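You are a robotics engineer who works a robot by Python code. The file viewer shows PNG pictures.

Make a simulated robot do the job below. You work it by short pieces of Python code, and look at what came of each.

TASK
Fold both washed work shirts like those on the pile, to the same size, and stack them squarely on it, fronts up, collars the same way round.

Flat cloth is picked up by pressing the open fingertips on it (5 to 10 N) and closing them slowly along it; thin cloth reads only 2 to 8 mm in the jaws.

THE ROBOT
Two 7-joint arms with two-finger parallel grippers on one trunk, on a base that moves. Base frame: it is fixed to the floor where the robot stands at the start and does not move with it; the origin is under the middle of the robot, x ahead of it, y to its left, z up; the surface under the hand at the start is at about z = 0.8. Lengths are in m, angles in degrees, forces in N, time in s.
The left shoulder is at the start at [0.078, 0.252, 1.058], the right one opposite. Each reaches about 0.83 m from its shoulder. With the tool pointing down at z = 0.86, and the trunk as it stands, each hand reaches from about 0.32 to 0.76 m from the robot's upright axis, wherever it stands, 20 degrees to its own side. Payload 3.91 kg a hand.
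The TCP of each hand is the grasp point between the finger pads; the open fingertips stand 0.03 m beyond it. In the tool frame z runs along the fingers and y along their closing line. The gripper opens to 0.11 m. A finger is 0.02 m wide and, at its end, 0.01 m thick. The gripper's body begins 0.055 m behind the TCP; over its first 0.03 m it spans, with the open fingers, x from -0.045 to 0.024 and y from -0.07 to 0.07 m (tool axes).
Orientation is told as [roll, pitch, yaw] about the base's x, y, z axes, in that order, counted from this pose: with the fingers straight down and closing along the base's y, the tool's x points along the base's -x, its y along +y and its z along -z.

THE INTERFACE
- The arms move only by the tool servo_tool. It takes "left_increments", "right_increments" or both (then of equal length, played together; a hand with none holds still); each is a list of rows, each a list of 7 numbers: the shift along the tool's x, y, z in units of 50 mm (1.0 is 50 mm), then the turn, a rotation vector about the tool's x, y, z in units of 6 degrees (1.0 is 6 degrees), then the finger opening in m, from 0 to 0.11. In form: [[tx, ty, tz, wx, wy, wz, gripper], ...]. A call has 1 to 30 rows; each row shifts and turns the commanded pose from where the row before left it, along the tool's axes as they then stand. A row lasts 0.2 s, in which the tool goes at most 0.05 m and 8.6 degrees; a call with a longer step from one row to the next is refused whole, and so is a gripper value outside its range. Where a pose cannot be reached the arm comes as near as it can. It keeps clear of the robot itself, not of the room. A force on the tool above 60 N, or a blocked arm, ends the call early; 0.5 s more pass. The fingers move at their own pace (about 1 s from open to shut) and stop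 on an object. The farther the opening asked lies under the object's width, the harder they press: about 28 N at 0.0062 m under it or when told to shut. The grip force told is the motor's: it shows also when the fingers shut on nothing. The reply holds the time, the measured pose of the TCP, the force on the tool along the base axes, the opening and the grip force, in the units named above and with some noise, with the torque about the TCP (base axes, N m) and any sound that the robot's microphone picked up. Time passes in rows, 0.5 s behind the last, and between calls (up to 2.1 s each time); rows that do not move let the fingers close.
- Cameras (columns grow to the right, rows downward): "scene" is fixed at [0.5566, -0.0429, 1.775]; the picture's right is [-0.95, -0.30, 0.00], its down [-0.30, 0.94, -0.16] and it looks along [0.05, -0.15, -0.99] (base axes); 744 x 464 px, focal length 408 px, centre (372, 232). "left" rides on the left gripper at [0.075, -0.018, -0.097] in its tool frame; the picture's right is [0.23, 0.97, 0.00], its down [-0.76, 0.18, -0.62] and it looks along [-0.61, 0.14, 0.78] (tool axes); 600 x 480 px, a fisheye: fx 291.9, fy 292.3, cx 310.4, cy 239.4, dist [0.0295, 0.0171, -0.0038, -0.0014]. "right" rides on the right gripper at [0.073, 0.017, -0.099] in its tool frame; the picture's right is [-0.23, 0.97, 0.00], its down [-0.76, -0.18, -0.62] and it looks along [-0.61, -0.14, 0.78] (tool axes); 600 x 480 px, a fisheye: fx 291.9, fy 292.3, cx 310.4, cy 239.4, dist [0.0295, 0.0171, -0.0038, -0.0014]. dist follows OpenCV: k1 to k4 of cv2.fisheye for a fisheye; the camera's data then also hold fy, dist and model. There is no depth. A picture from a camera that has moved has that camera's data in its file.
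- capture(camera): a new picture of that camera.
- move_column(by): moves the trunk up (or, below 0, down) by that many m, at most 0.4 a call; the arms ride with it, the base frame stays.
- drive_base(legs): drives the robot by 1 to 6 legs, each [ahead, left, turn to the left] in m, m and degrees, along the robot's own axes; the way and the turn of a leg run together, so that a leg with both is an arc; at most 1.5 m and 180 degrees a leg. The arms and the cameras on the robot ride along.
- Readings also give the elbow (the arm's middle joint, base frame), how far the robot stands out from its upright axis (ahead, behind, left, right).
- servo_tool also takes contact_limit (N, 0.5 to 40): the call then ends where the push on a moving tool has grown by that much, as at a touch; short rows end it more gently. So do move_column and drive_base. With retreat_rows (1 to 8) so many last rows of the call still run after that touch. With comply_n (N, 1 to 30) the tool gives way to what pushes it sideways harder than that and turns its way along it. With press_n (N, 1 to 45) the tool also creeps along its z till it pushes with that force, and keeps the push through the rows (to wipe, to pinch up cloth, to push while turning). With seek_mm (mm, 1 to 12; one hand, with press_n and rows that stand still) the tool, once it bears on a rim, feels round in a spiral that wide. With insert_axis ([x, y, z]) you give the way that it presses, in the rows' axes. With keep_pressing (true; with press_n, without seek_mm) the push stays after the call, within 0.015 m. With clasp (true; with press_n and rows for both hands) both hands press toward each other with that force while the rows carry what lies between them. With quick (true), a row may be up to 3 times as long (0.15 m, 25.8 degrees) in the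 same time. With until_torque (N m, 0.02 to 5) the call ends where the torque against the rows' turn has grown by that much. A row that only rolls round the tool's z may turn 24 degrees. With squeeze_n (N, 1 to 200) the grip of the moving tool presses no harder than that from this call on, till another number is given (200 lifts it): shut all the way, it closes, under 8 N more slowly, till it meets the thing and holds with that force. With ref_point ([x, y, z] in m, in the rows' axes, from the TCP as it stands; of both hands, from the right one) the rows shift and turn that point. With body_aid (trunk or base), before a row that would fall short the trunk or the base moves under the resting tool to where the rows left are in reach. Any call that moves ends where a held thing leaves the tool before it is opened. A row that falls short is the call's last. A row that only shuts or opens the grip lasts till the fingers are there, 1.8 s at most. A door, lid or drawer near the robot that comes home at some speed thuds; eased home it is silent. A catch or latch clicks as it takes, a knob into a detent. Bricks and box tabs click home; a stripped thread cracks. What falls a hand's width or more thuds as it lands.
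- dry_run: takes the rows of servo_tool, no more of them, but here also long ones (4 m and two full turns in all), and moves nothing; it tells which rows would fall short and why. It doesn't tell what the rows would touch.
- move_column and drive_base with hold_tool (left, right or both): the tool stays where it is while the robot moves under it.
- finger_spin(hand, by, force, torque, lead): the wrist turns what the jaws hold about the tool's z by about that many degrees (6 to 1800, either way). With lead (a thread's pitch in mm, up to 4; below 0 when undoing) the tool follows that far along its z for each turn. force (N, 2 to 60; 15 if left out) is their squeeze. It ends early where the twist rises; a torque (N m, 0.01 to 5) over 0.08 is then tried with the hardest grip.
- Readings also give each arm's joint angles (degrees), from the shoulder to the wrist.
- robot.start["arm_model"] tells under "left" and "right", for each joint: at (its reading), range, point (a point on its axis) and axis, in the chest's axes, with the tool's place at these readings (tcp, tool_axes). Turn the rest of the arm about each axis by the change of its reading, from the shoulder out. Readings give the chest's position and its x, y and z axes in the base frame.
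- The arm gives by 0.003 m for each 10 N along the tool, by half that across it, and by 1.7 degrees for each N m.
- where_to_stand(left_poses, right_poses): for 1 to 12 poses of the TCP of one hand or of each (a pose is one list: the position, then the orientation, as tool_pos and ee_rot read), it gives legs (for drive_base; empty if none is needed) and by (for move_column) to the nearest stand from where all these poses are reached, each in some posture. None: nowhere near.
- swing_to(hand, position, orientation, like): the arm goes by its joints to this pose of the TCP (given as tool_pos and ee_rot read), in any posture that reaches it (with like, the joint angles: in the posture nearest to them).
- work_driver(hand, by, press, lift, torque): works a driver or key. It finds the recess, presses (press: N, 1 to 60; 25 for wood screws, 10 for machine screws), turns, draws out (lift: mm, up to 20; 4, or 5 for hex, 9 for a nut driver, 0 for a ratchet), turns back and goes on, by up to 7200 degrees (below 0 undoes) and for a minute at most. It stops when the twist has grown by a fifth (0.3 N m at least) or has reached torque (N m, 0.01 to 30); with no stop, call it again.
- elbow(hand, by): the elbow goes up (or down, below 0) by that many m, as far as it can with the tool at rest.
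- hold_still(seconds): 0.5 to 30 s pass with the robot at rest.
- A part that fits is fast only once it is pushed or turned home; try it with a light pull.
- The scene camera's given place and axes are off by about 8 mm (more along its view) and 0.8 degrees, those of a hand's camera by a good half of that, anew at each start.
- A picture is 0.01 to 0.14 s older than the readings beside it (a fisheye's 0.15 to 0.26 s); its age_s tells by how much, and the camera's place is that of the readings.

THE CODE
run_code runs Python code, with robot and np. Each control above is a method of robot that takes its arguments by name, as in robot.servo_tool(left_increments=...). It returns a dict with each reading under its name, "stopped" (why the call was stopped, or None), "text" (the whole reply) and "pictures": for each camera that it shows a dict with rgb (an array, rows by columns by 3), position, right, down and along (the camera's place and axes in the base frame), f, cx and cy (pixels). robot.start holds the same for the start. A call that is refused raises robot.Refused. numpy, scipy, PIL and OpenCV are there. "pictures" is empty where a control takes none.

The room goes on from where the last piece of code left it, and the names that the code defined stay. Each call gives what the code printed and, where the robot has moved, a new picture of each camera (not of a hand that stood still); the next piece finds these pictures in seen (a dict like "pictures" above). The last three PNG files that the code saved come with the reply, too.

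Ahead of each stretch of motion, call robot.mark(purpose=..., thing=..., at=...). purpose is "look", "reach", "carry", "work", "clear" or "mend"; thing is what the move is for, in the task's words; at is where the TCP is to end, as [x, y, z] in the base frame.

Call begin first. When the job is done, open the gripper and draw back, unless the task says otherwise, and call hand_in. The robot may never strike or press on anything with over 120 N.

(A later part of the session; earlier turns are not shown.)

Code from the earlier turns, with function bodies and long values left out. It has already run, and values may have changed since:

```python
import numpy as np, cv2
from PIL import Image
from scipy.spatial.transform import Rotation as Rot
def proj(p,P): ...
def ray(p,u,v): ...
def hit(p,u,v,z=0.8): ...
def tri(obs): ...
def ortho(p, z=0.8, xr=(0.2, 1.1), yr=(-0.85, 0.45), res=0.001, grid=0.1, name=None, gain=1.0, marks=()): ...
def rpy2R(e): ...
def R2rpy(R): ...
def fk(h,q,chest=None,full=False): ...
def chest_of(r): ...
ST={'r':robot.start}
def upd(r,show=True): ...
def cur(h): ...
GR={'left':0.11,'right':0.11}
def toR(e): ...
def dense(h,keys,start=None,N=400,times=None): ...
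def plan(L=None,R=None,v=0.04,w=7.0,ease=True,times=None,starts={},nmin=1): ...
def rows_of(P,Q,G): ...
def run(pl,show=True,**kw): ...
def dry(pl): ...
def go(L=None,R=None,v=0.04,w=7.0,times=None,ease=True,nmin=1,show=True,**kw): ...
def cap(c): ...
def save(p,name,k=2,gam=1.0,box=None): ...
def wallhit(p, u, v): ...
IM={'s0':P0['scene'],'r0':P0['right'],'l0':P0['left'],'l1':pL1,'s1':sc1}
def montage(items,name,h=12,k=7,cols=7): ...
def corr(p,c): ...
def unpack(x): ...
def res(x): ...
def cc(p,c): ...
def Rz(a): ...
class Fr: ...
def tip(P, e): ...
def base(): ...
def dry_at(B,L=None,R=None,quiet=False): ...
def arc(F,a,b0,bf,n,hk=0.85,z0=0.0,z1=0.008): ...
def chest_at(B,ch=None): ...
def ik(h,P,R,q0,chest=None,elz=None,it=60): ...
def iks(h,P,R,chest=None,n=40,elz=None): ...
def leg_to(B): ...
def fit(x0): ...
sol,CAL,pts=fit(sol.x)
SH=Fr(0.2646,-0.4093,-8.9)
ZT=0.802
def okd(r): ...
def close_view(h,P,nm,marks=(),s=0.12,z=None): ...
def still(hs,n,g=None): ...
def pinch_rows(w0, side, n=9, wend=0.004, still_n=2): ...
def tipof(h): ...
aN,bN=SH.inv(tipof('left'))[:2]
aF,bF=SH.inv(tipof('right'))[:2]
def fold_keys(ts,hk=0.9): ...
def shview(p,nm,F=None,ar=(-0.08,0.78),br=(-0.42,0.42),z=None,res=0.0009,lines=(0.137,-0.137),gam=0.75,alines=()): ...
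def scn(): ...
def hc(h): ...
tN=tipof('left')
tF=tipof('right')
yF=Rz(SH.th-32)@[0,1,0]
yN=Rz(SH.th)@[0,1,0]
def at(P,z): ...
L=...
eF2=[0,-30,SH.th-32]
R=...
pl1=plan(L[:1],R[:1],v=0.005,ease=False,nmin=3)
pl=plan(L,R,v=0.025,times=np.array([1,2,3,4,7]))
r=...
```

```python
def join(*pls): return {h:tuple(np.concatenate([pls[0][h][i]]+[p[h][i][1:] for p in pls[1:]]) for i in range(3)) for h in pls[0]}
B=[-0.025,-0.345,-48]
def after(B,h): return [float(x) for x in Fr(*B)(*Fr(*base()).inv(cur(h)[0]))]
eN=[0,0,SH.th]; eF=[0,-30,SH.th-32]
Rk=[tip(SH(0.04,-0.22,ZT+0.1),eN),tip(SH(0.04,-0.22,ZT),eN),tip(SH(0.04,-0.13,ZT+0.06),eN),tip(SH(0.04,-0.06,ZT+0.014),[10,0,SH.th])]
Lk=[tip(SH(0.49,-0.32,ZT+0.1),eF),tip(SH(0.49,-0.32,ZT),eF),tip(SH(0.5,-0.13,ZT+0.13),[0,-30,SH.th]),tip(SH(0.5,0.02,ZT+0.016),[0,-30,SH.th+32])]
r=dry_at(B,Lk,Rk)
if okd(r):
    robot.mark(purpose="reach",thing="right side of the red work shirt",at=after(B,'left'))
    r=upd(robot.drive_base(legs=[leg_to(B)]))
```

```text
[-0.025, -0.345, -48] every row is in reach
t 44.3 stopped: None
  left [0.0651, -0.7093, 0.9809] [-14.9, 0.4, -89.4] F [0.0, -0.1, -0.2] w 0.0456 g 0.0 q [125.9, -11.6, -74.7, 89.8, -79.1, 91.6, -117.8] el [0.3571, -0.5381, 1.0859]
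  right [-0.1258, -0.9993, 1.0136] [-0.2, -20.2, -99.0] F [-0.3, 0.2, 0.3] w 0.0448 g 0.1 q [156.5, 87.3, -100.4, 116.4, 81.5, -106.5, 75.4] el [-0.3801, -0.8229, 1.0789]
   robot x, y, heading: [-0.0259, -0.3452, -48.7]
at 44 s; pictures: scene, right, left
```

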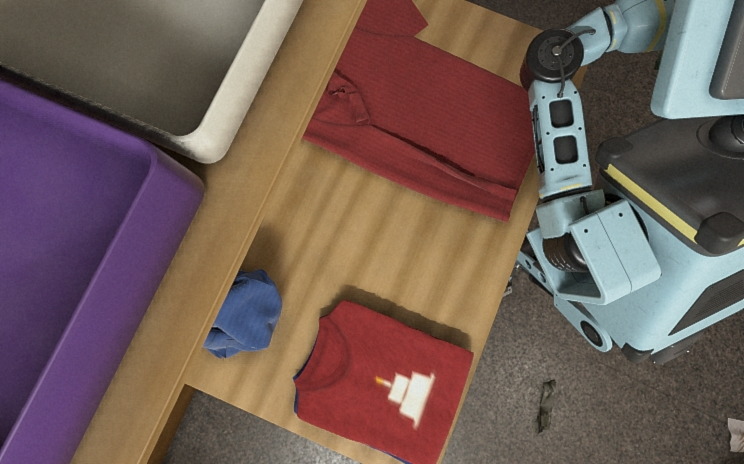

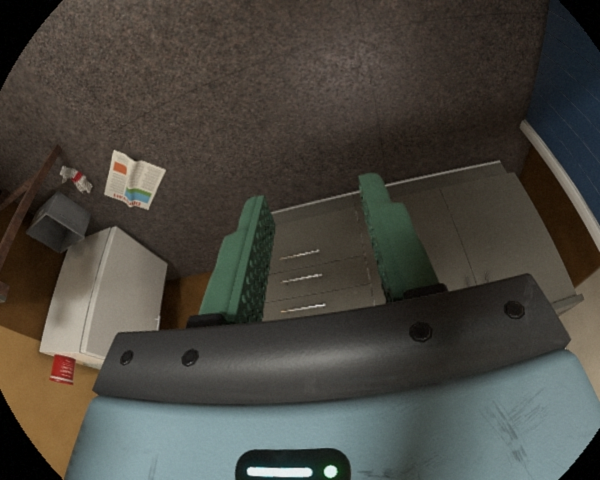

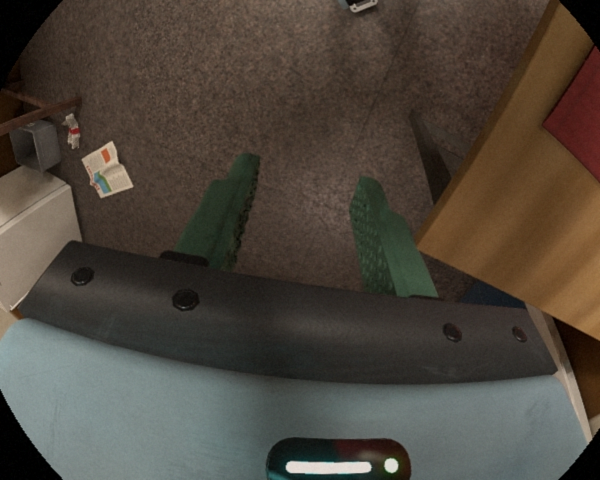

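```python
N0=SH(0.035,-0.218,ZT); F0=SH(0.493,-0.320,ZT)
pN,RN=tip(N0+[0,0,0.02],eN); pF,RF=tip(F0+[0,0,0.02],eF)
pl=plan(R=[([0.08,-0.78,0.99],[0,-10,-55],0.04),(pN+[-0.03,-0.02,0.07],[0,0,-15],0.036),(pN,RN,0.036)],L=[([0.42,-0.74,0.99],[-5,-15,-62],0.04),(pF+[-0.04,0.02,0.07],RF,0.036),(pF,RF,0.036)],times=[4,8,10])
r=dry(pl)
if okd(r):
    robot.mark(purpose="reach",thing="right side of the red work shirt",at=[float(x) for x in pF])
    r=run(pl)
    for h,nm,P in(('right','a.png',N0),('left','b.png',F0)):
        close_view(h,P,nm,[[pts[k] for k in('hemL','hemR','pitR','slR','suR','shR')]])
```

```text
19 rows: every row is in reach
t 48.6 stopped: None
  left [0.691, -0.7912, 0.8533] [0.1, -29.8, -40.9] F [-0.1, 0.0, 0.1] w 0.0365 g 0.0 q [117.3, 8.4, -81.5, 23.0, -111.4, 60.9, -154.9] el [0.4519, -0.4711, 1.032]
  right [0.2656, -0.6296, 0.8518] [0.1, 0.1, -9.1] F [0.1, 0.0, 0.2] w 0.0358 g 0.0 q [127.2, 9.7, -97.5, 106.8, 92.6, -82.2, 57.5] el [0.0411, -0.8379, 1.0821]
   left joints allow a turn about the tool's z of: [20.0, -330.0] | right joints allow a turn about the tool's z of: [110.0, -230.0] | robot x, y, heading: [-0.0259, -0.3452, -48.7]
at 49 s; pictures: scene, right, left, a.png, b.png
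```

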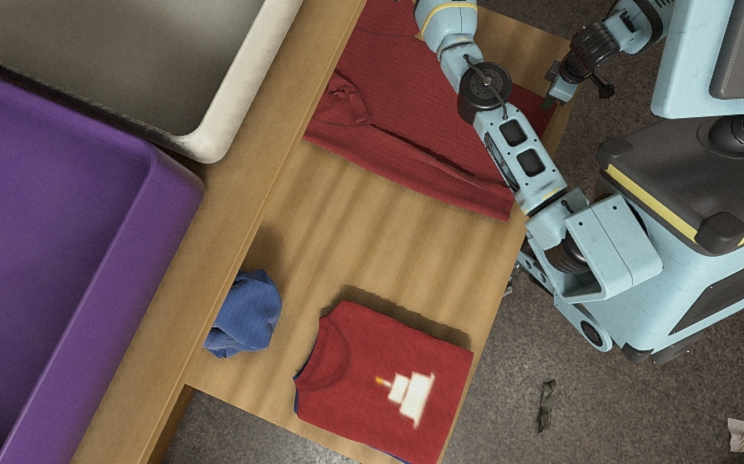

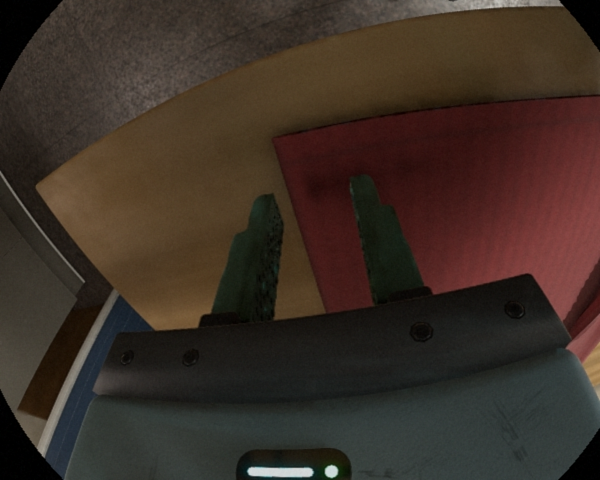

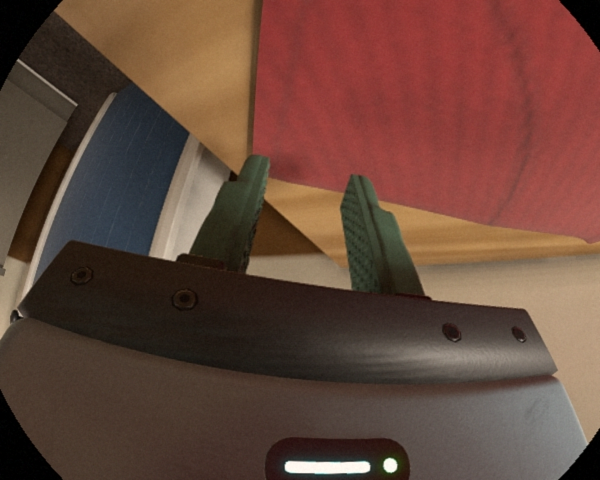

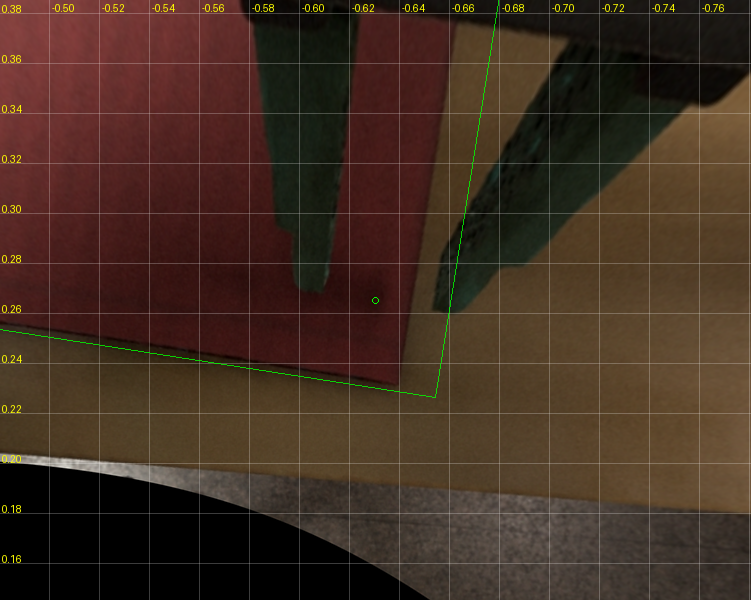

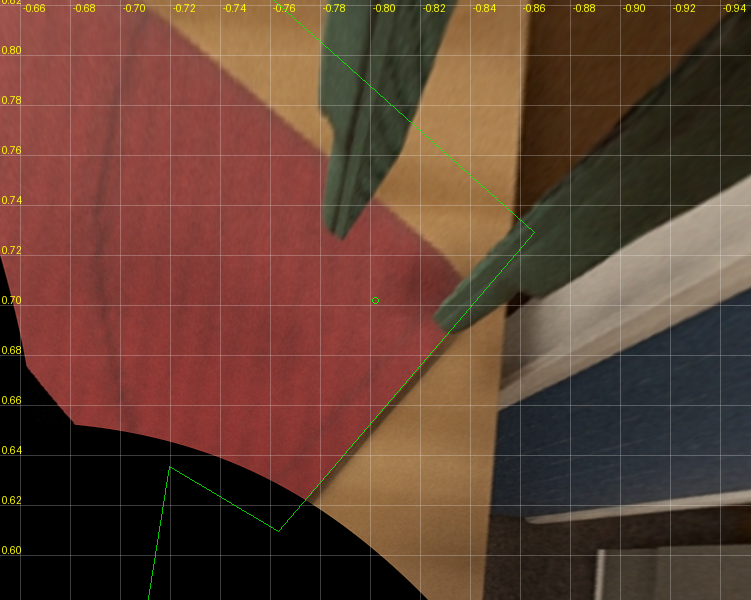

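```python
IM['l4']=cap('left'); IM['r4']=cap('right'); ST['R4']=ST['r']
N0=N0+[0.003,0.009,0]; F0=F0-0.018*(Rz(SH.th-32)@[1,0,0])-0.002*(Rz(SH.th-32)@[0,1,0])
pN,RN=tip(N0+[0,0,0.004],eN); pF,RF=tip(F0+[0,0,0.003],eF)
robot.mark(purpose="reach",thing="right side of the red work shirt",at=[float(x) for x in pF])
r=go(R=[(pN,RN)],L=[(pF,RF)],v=0.01,ease=False,contact_limit=5)
r=upd(robot.servo_tool(**still(('left','right'),4),press_n=7))
IM['l5']=cap('left'); IM['r5']=cap('right'); ST['R5']=ST['r']
for h,nm,P in(('right','a.png',N0),('left','b.png',F0)):
    close_view(h,P,nm,[[pts[k] for k in('hemL','hemR','pitR','slR','suR','shR')]])
```

```text
t 50.1 stopped: None
  left [0.6755, -0.782, 0.8355] [0.2, -30.0, -40.8] F [0.3, -0.2, -0.5] w 0.0365 g 0.0 q [115.1, 15.7, -84.0, 39.4, -114.7, 61.9, -144.4] el [0.4791, -0.4391, 1.019]
  right [0.2679, -0.6218, 0.8355] [0.1, 0.0, -8.6] F [-0.1, -0.1, 0.0] w 0.0358 g 0.1 q [125.6, 8.3, -98.7, 106.3, 90.7, -81.2, 58.1] el [0.048, -0.8329, 1.072]
   left joints allow a turn about the tool's z of: [30.0, -330.0] | right joints allow a turn about the tool's z of: [110.0, -230.0] | robot x, y, heading: [-0.0259, -0.3452, -48.7]
t 51.4 stopped: None
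  left [0.6791, -0.7857, 0.8264] [-0.1, -30.4, -40.7] F [-0.2, -0.2, -0.3] w 0.0365 g 0.1 q [114.4, 13.9, -83.7, 35.4, -114.3, 59.9, -146.4] el [0.472, -0.446, 1.0149]
  right [0.2681, -0.6217, 0.833] [0.3, -0.1, -8.6] F [-1.3, -1.3, 7.5] w 0.0357 g 0.0 q [125.2, 8.4, -98.7, 106.2, 90.4, -81.0, 58.1] el [0.0478, -0.834, 1.07]
   left joints allow a turn about the tool's z of: [20.0, -330.0] | right joints allow a turn about the tool's z of: [110.0, -230.0] | robot x, y, heading: [-0.0259, -0.3452, -48.7]
at 51 s; pictures: scene, right, left, a.png, b.png
```

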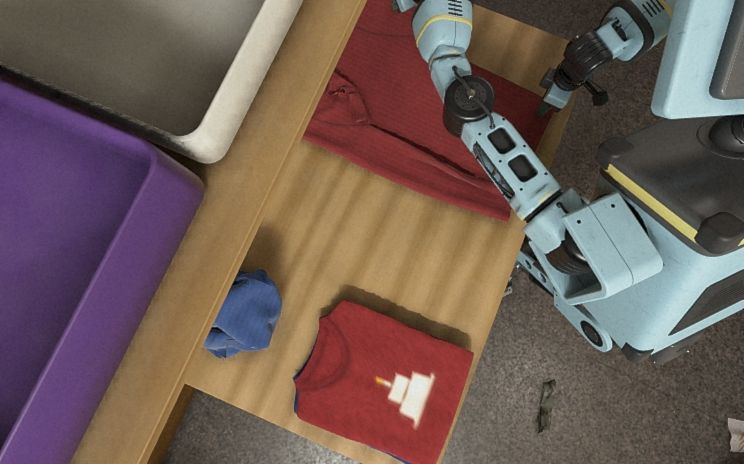

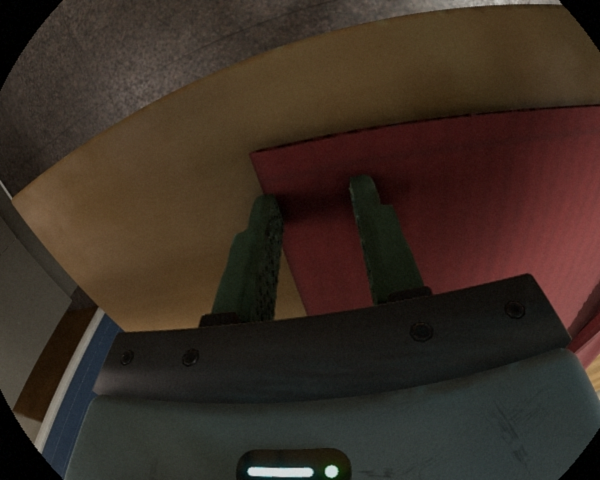

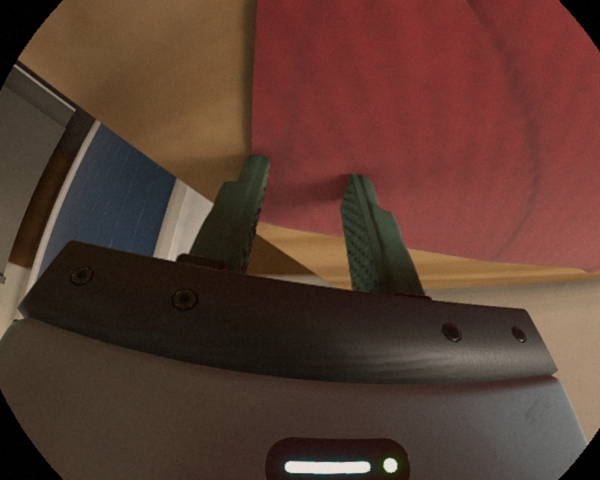

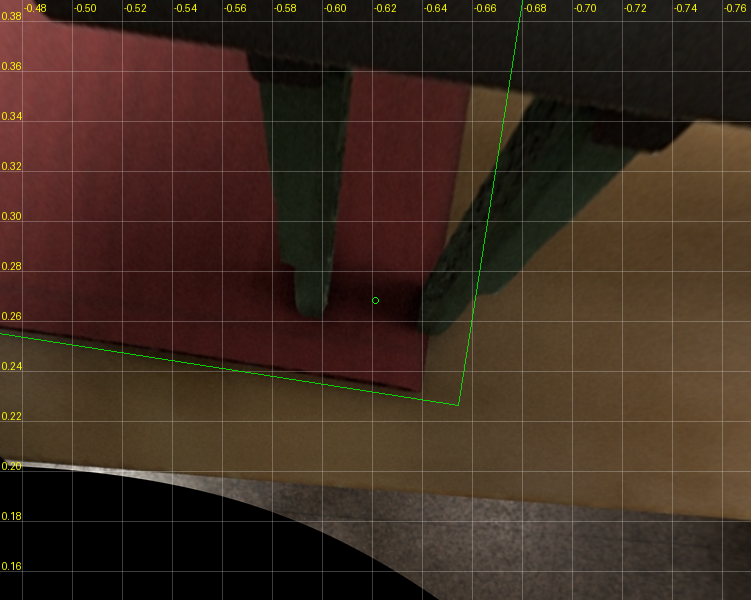

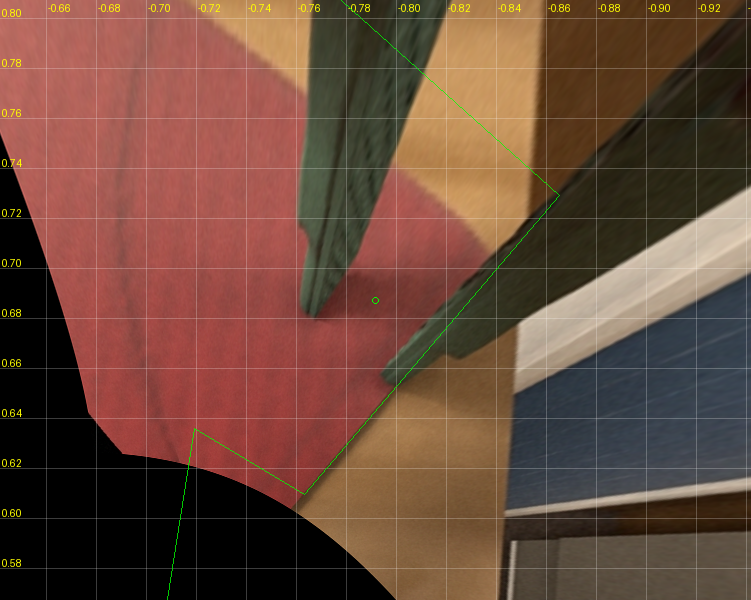

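```python
r=upd(robot.servo_tool(**still(('left','right'),4),press_n=7))
```

```text
t 52.6 stopped: None
  left [0.6814, -0.7871, 0.8241] [-0.2, -30.5, -40.7] F [0.0, 0.5, 6.0] w 0.0365 g 0.0 q [114.2, 12.7, -83.4, 32.7, -113.9, 59.0, -147.9] el [0.4669, -0.4509, 1.0139]
  right [0.268, -0.6215, 0.8331] [0.2, -0.1, -8.7] F [-0.2, -1.8, 6.4] w 0.0356 g 0.1 q [125.2, 8.4, -98.8, 106.3, 90.3, -81.0, 58.1] el [0.0478, -0.834, 1.07]
   left joints allow a turn about the tool's z of: [20.0, -330.0] | right joints allow a turn about the tool's z of: [110.0, -230.0] | robot x, y, heading: [-0.0259, -0.3452, -48.7]
at 53 s; pictures: scene
```

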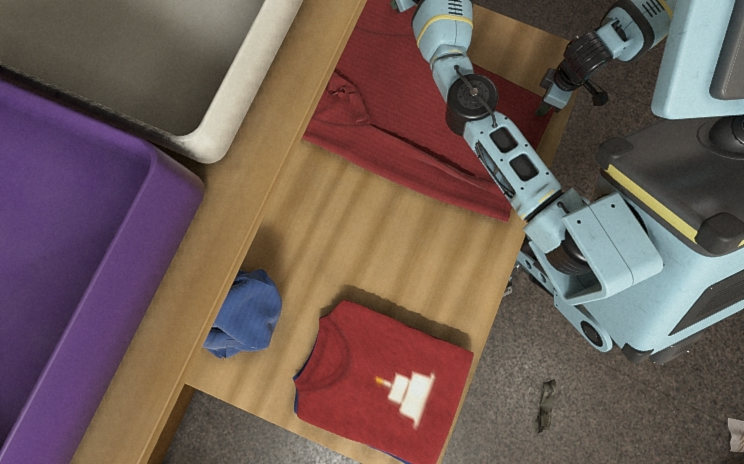

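```python
robot.mark(purpose="work",thing="right side of the red work shirt",at=[float(x) for x in cur('left')[0]])
r=upd(robot.servo_tool(left_increments=pinch_rows(0.036,1,n=7),right_increments=pinch_rows(0.036,1,n=7),press_n=7)); GR.update(left=0,right=0)
def two(nm,k=2,box=(130,40,480,330),gam=0.7):
    a=[Image.fromarray(cap(h)['rgb']).crop(box) for h in('left','right')]; M=Image.new('RGB',(a[0].width*2,a[0].height)); M.paste(a[0],(0,0)); M.paste(a[1],(a[0].width,0))
    M.resize((int(M.width*k),int(M.height*k)),Image.LANCZOS).point(lambda v:int(255*(v/255)**gam)).save(nm)
two('a.png'); print(SH.inv(tipof('right')),SH.inv(tipof('left')))
```

```text
t 55.1 stopped: None
  left [0.6916, -0.778, 0.8242] [-0.5, -30.3, -40.6] F [-1.4, -1.8, 7.5] w 0.0039 g 7.9 q [114.1, 14.0, -82.9, 32.7, -113.0, 58.8, -149.5] el [0.472, -0.4459, 1.0139]
  right [0.27, -0.6062, 0.8332] [-0.1, -0.5, -8.7] F [0.6, -1.0, 6.6] w 0.0042 g 27.5 q [125.1, 6.2, -98.5, 106.3, 89.8, -81.2, 60.4] el [0.058, -0.8258, 1.0689]
   left joints allow a turn about the tool's z of: [20.0, -330.0] | right joints allow a turn about the tool's z of: [110.0, -230.0] | robot x, y, heading: [-0.0259, -0.3452, -48.7]
[ 0.03605944 -0.19374531  0.80311392] [ 0.49164026 -0.30637535  0.79325384]
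at 55 s; pictures: scene, right, left, a.png
```

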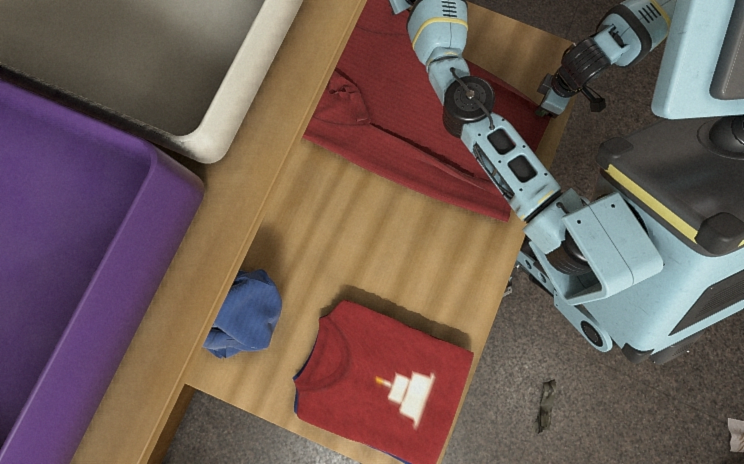

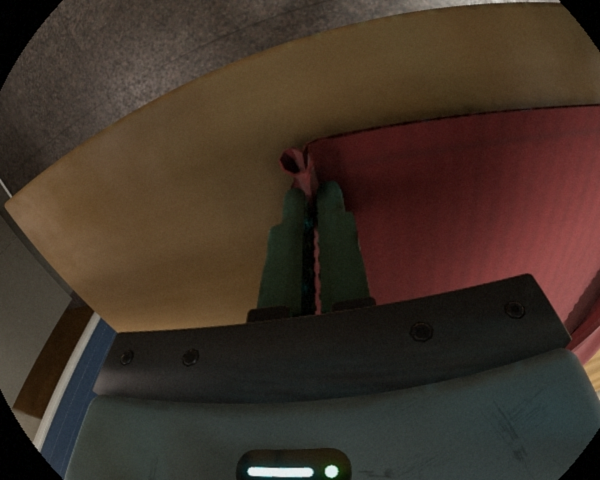

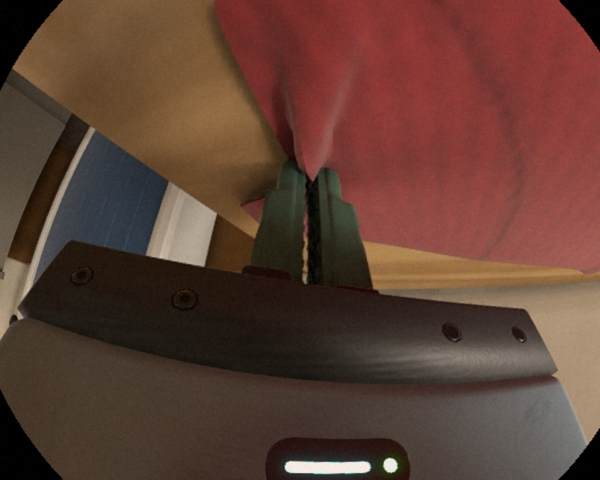

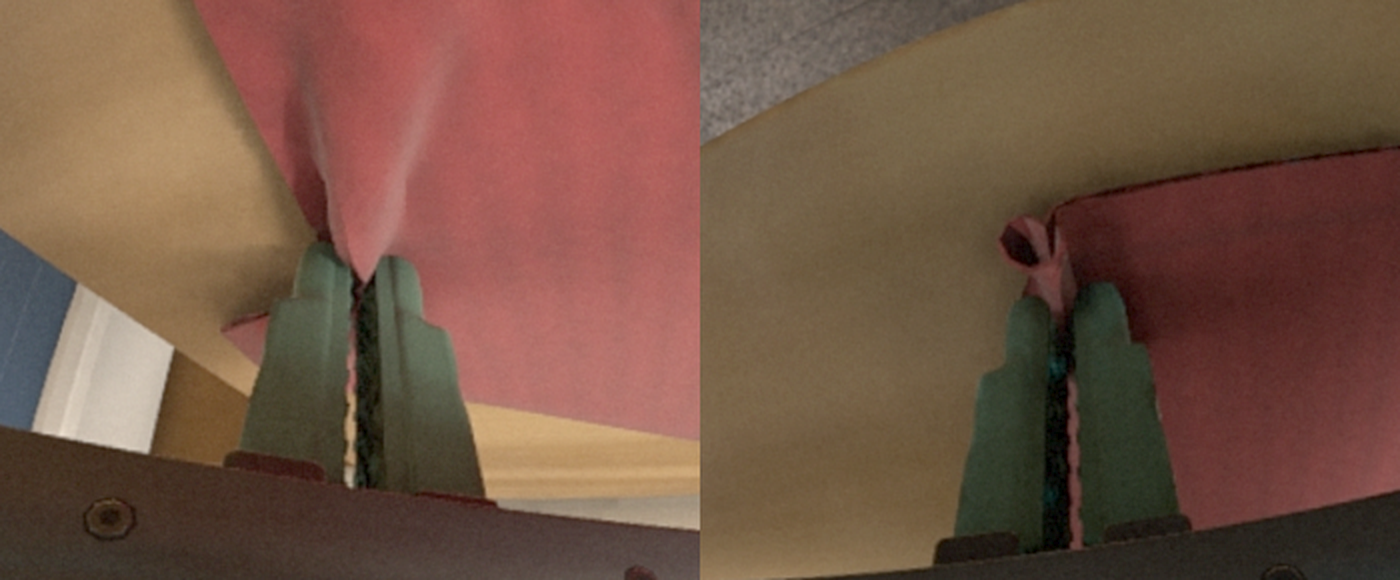

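```python
aN,bN=SH.inv(tipof('right'))[:2]; aF,bF=SH.inv(tipof('left'))[:2]
R=[tip(SH(aN,b,ZT+z),[ro,0,SH.th]) for b,z,ro in((-0.188,0.016,0),(-0.163,0.045,0),(-0.125,0.062,2),(-0.088,0.046,6),(-0.058,0.015,9))]
L=[tip(SH(aF,b,ZT-0.006+z),[0,-30,SH.th+y]) for b,z,y in((-0.285,0.045,-27),(-0.215,0.108,-14),(-0.135,0.135,0),(-0.06,0.093,17),(0.008,0.022,32))]
pl=plan(L,R,v=0.028,times=np.arange(1,6)); r=dry(pl)
if okd(r):
    robot.mark(purpose="work",thing="right side of the red work shirt",at=[float(x) for x in L[-1][0]])
    r=run(pl); shview(scn(),'a.png',lines=(0.141,-0.132)); shview(hc('right'),'b.png',ar=(-0.06,0.3),br=(-0.25,0.25),res=0.0006,lines=(0.141,-0.132))
```

```text
16 rows: every row is in reach
t 58.7 stopped: None
  left [0.7395, -0.482, 0.8457] [0.3, -30.0, 22.8] F [-0.1, -0.2, 0.4] w 0.0038 g 8.3 q [115.4, 54.3, -87.4, 81.9, -123.3, 91.4, -80.6] el [0.5492, -0.23, 1.0321]
  right [0.2911, -0.476, 0.8434] [9.1, 0.3, -8.8] F [0.4, -0.9, 1.5] w 0.0042 g 27.4 q [122.3, -8.7, -94.4, 101.0, 92.4, -77.2, 69.9] el [0.116, -0.7609, 1.0548]
   left joints allow a turn about the tool's z of: [90.0, -270.0] | right joints allow a turn about the tool's z of: [100.0, -240.0] | robot x, y, heading: [-0.0259, -0.3453, -48.7]
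at 60 s; pictures: scene, right, left, a.png, b.png
```

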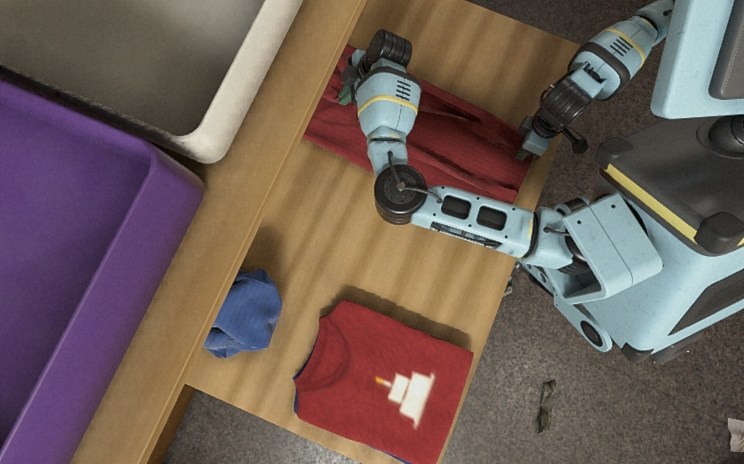

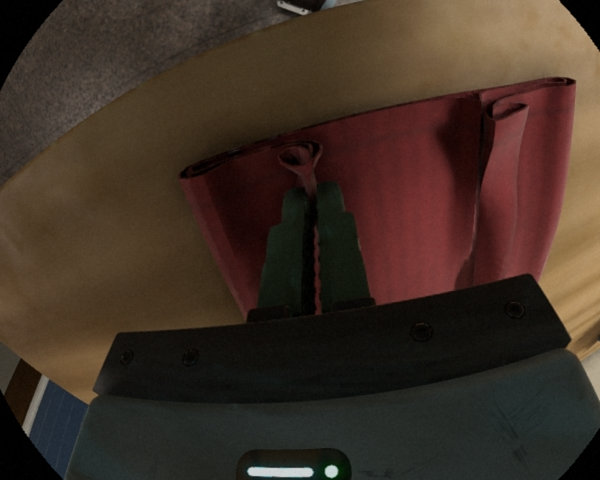

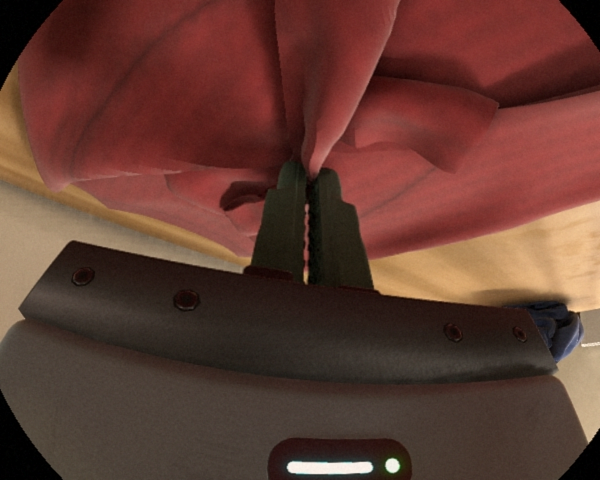

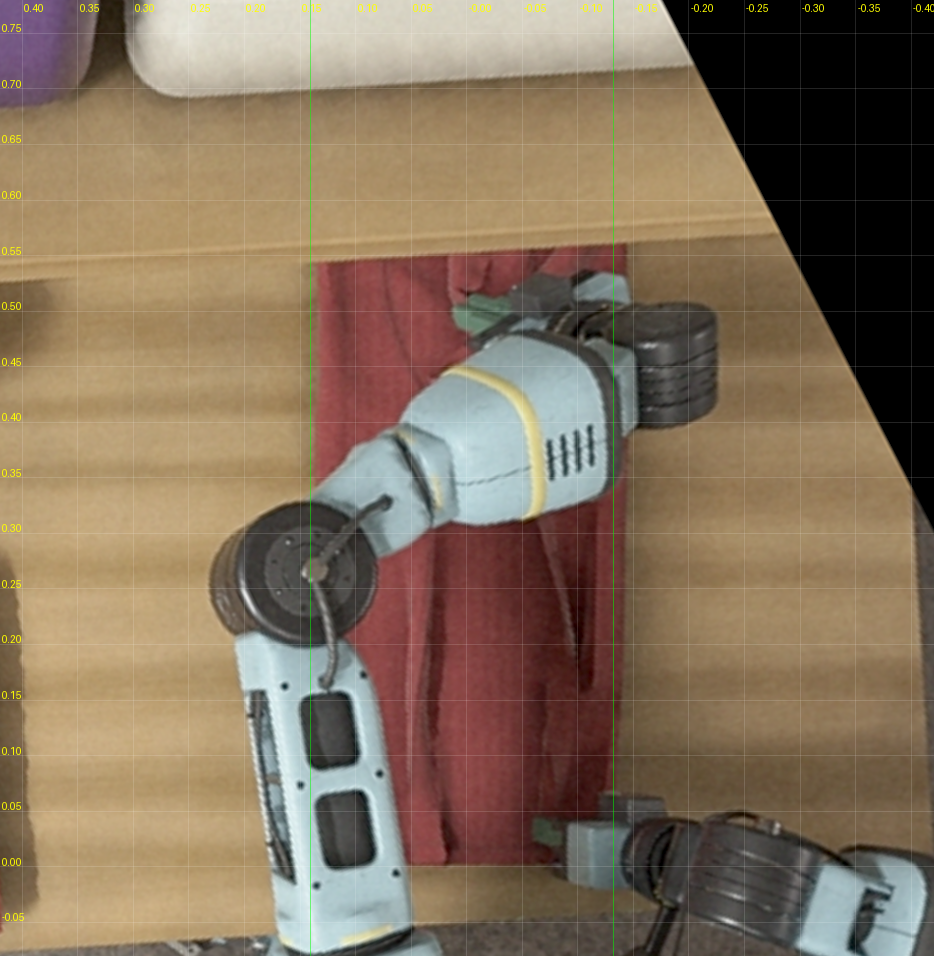

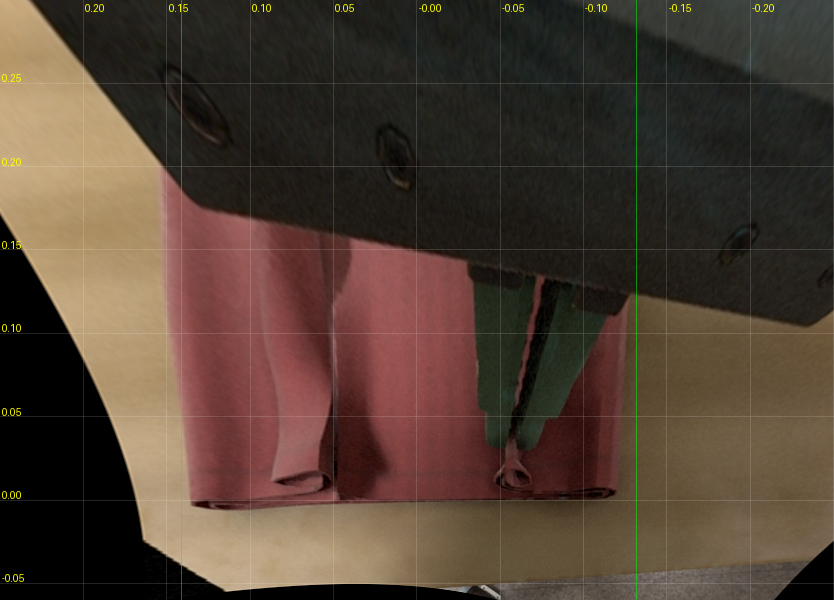

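```python
eF2=[0,-30,SH.th+32]; eN2=[9,0,SH.th]
robot.mark(purpose="work",thing="right sleeve of the red work shirt",at=[float(x) for x in tip(SH(aF,0.03,ZT+0.012),eF2)[0]])
r=go(L=[tip(SH(aF,0.03,ZT+0.012),eF2)],R=[tip(SH(aN,-0.056,ZT+0.012),eN2)],v=0.012,ease=False,show=False)
shview(scn(),'a.png',lines=(0.141,-0.132))
def release(hs,w=0.03,side={},up=0.06,then={},times=None,v=0.035):
    K1={};K2={};st={}
    for h in hs:
        p,Rr=cur(h); p1=p+Rr[:,1]*side.get(h,0)*w/2
        K1[h]=[(p1,Rr,w)]; st[h]=(p1,Rr); K2[h]=[(p1+[0,0,up],Rr,w)]+list(then.get(h,[]))
    a=plan(K1.get('left'),K1.get('right'),v=1,ease=False,nmin=3)
    g=dict(GR); GR.update({h:w for h in hs}); b=plan(K2.get('left'),K2.get('right'),v=v,starts=st,times=times); GR.update(g)
    return join(a,b)
pl=release(('left','right'),0.03,{'left':1,'right':1},then={'left':[([0.56,-0.36,0.99],[0,-10,-10],0.04)],'right':[([0.28,-0.56,0.97],[0,0,-15],0.04)]},times=[1,3.5])
r=dry(pl)
if okd(r):
    robot.mark(purpose="clear",thing="right side of the red work shirt",at=[0.56,-0.36,0.99])
    r=run(pl); shview(hc('left'),'b.png',lines=(0.141,-0.132),br=(-0.3,0.3)); shview(hc('right'),'c.png',lines=(0.141,-0.132),br=(-0.3,0.3))
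```

```text
13 rows: every row is in reach
t 65.4 stopped: None
  left [0.5582, -0.3609, 0.9892] [0.2, -10.4, -9.7] F [0.2, -0.2, -0.2] w 0.0388 g 0.0 q [126.6, 83.7, -71.3, 124.7, -87.0, 106.6, -101.5] el [0.502, -0.0659, 1.073]
  right [0.2792, -0.559, 0.9693] [0.0, -0.2, -15.4] F [0.1, -0.1, -0.1] w 0.0392 g 0.0 q [135.0, -0.2, -83.7, 101.9, 103.4, -93.4, 70.4] el [0.079, -0.793, 1.1339]
   left joints allow a turn about the tool's z of: [70.0, -270.0] | right joints allow a turn about the tool's z of: [110.0, -240.0] | robot x, y, heading: [-0.0259, -0.3452, -48.7]
at 65 s; pictures: scene, right, left, a.png, b.png, c.png
```

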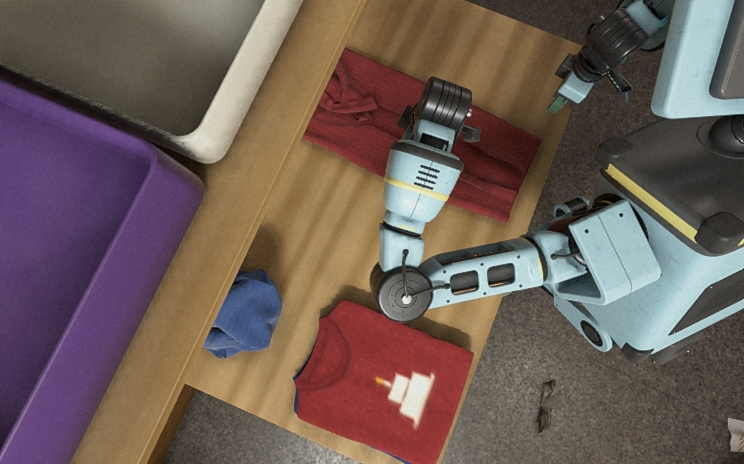

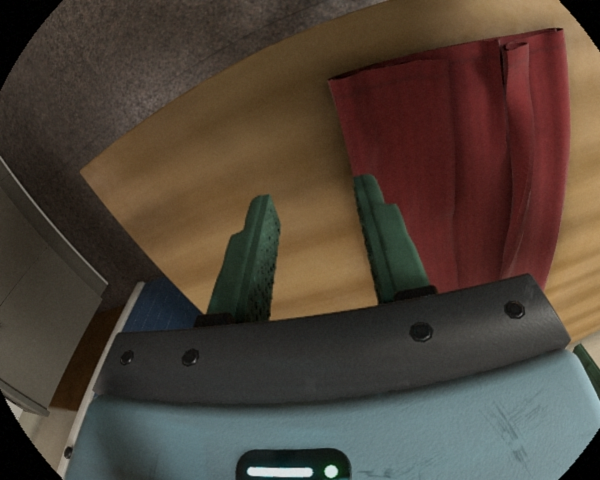

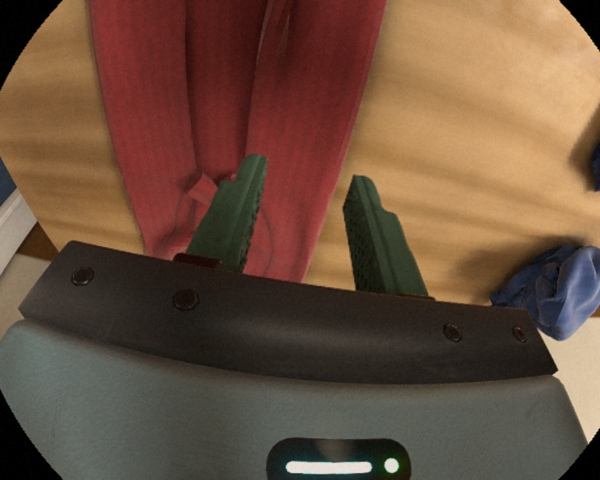

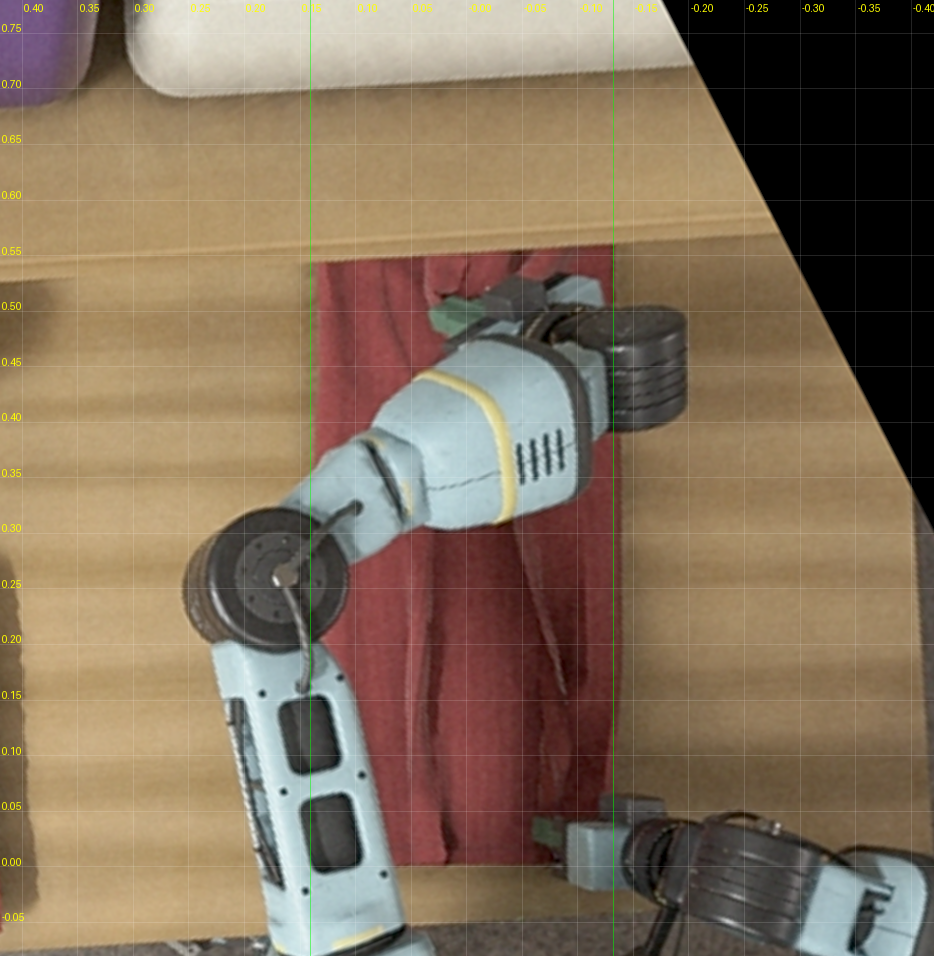

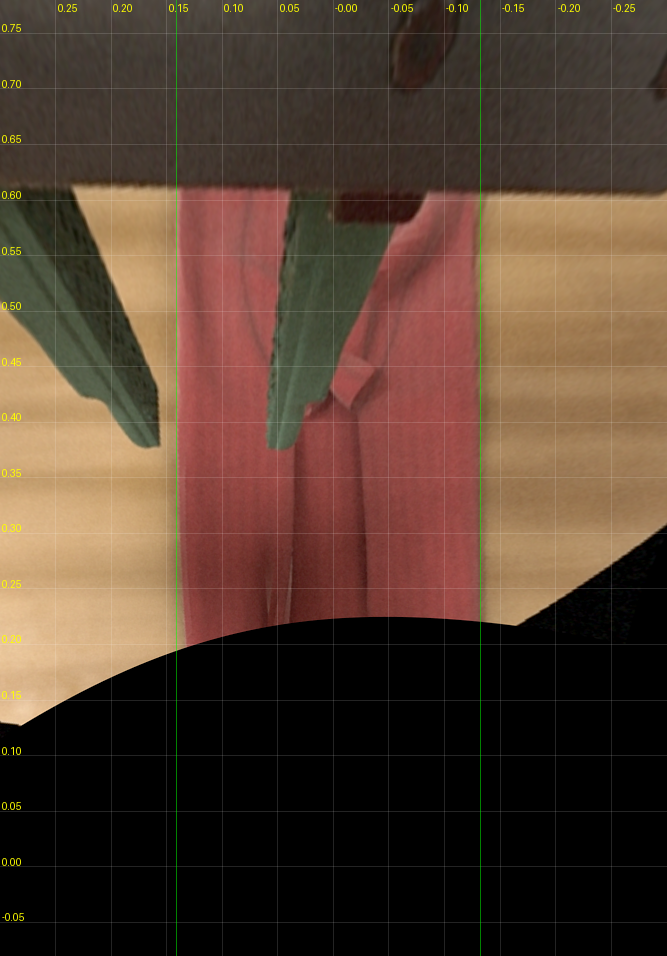

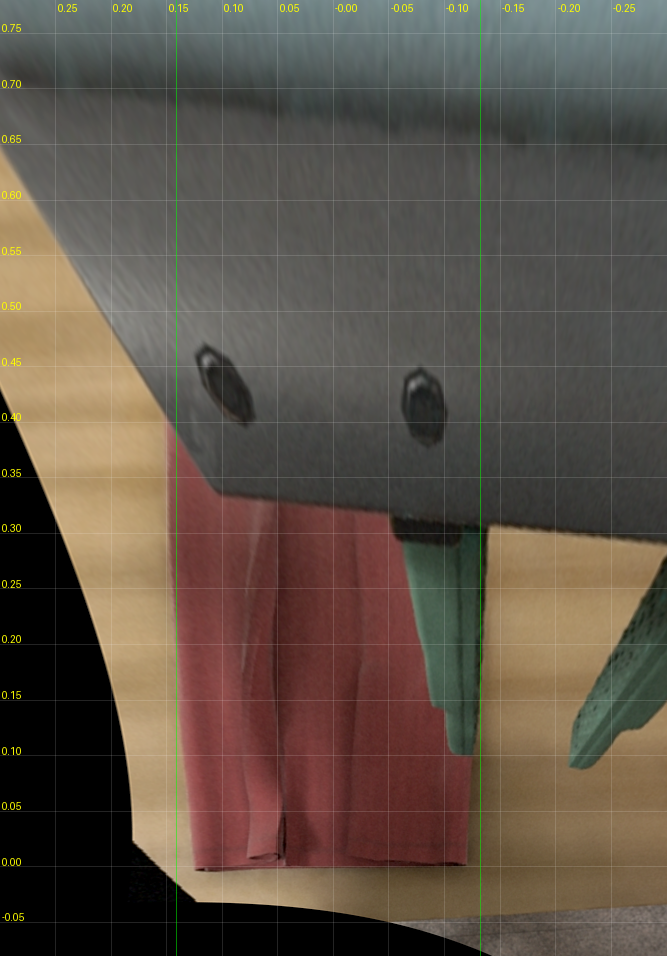

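```python
B=[-0.06,-0.355,-8.9]; BF_=Fr(*B)
def outw(h,lean,yaw=81.1,fw=0):
    # lean outward (about the shirt's length axis), fw: wrist toward robot
    s=1 if h=='left' else -1; Rr=Rz(SH.th)
    return Rr@Rot.from_euler('xy',[-s*lean,-fw],degrees=True).as_matrix()@Rr.T@rpy2R([0,0,yaw])
def tipR(P,R): return np.array(P,float)-0.03*R[:,2],R
for x,lean in((0.33,0),(0.33,25),(0.33,45),(0.40,25),(0.47,0)):
    L=[tipR(BF_(x,0.095,ZT+h),outw('left',lean)) for h in (0.1,0.15,0.2,0.25,0.3,0.35,0.4,0.45,0.5)]
    R=[tipR(BF_(x,-0.095,ZT+h),outw('right',lean)) for h in (0.1,0.15,0.2,0.25,0.3,0.35,0.4,0.45,0.5)]
    r=dry_at(B,L,R,quiet=True); print(x,lean,L[0][1][:,2].round(2),[l[:130] for l in r['text'].split('\n')])
```

```text
0.33 0 [ 0.  0. -1.] ["left hand would fall short: row 4, 5, 6, 7, 8, 9 (row 4: the arm would meet the robot's body; short by 0.05 m and 0.0 degrees; no ", "right hand would fall short: row 5, 6, 7, 8, 9 (row 5: the arm would meet the robot's body; short by 0.052 m and 0.0 degrees; the "]
0.33 25 [-0.07 -0.42 -0.91] ["left hand would fall short: row 5, 6, 7, 8, 9 (row 5: the arm would meet the robot's body; short by 0.011 m and 0.0 degrees; no cl", "right hand would fall short: row 5, 6, 7, 8, 9 (row 5: the arm would meet the robot's body; short by 0.005 m and 0.0 degrees; the "]
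0.33 45 [-0.11 -0.7  -0.71] ['left hand would fall short: row 1, 8, 9 (row 1: joint 4 at its end (1 is at the shoulder); short by 0.006 m and 1.0 degrees; the l', 'right hand would fall short: row 1, 2, 7, 8, 9 (row 1: joint 4 at its end (1 is at the shoulder); short by 0.048 m and 16.0 degree']
0.4 25 [-0.07 -0.42 -0.91] ['every row is in reach']
0.47 0 [ 0.  0. -1.] ['left hand would fall short: row 8, 9 (row 8: joint 1, 6 at its end (1 is at the shoulder); short by 0.025 m and 0.0 degrees; the l', 'right hand would fall short: row 8, 9 (row 8: joint 1, 6 at its end (1 is at the shoulder); short by 0.026 m and 0.0 degrees; the ']
at 65 s; pictures: scene
```

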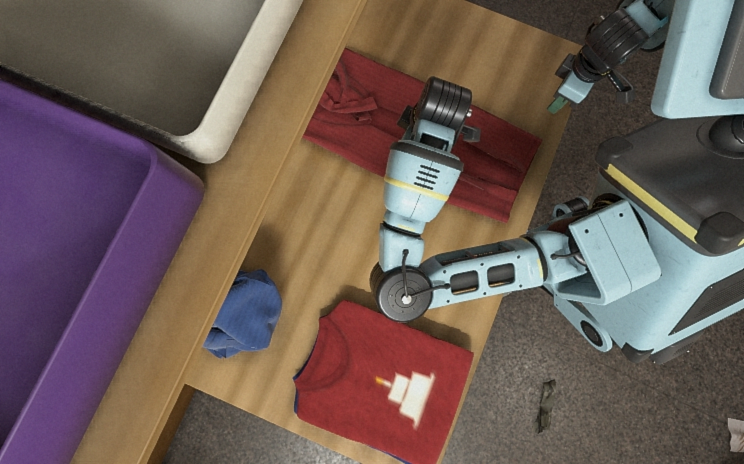

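```python
B=[-0.20,-0.335,-8.9]
robot.mark(purpose="reach",thing="hem of the red work shirt",at=after(B,'left'))
r=upd(robot.drive_base(legs=[leg_to(B)]))
RH=outw('left',0,fw=3)
HL=SH(0.017,0.088,ZT); HR=SH(0.017,-0.105,ZT)
pL,_=tipR(HL+[0,0,0.022],RH); pR,_=tipR(HR+[0,0,0.022],RH)
pl=plan(L=[(pL+[0.0,0.05,0.08],rpy2R([0,0,70]),0.036),(pL,RH,0.036)],R=[(pR+[-0.02,-0.04,0.08],rpy2R([0,0,68]),0.036),(pR,RH,0.036)],times=[3,4])
r=dry(pl)
if okd(r):
    robot.mark(purpose="reach",thing="hem of the red work shirt",at=[float(x) for x in pL])
    r=run(pl)
    for h,nm,P in(('left','a.png',HL),('right','b.png',HR)): close_view(h,P,nm,[[SH(0,0.2),SH(0,-0.2)]],z=ZT+0.004,s=0.09)
```

```text
t 67.7 stopped: None
  left [0.2552, 0.0253, 0.9883] [0.2, -10.4, 30.3] F [0.1, -0.2, -0.1] w 0.0388 g 0.1 q [126.5, 83.7, -71.4, 124.5, -87.1, 106.6, -101.6] el [0.0211, 0.2152, 1.073]
  right [0.1678, -0.3058, 0.9692] [0.0, -0.2, 24.5] F [0.0, 0.0, -0.1] w 0.0392 g 0.1 q [135.0, -0.3, -83.7, 101.9, 103.3, -93.3, 70.5] el [0.1641, -0.614, 1.1339]
   robot x, y, heading: [-0.2037, -0.34, -8.3]
13 rows: every row is in reach
t 70.7 stopped: None
  left [0.2923, -0.3247, 0.8546] [-2.9, 0.2, 81.2] F [0.0, -0.1, 0.0] w 0.0358 g 0.0 q [118.8, 27.6, -87.8, 105.9, -95.8, 90.5, -12.4] el [0.234, -0.0181, 1.0379]
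  right [0.2635, -0.5156, 0.8544] [-3.2, 0.0, 81.3] F [0.2, 0.0, 0.3] w 0.0363 g 0.0 q [119.3, 31.7, -88.4, 108.6, 84.2, -90.1, -12.7] el [0.113, -0.7891, 1.0411]
   left joints allow a turn about the tool's z of: [160.0, -180.0] | right joints allow a turn about the tool's z of: [180.0, -160.0] | robot x, y, heading: [-0.2041, -0.3401, -8.3]
at 71 s; pictures: scene, right, left, a.png, b.png
```

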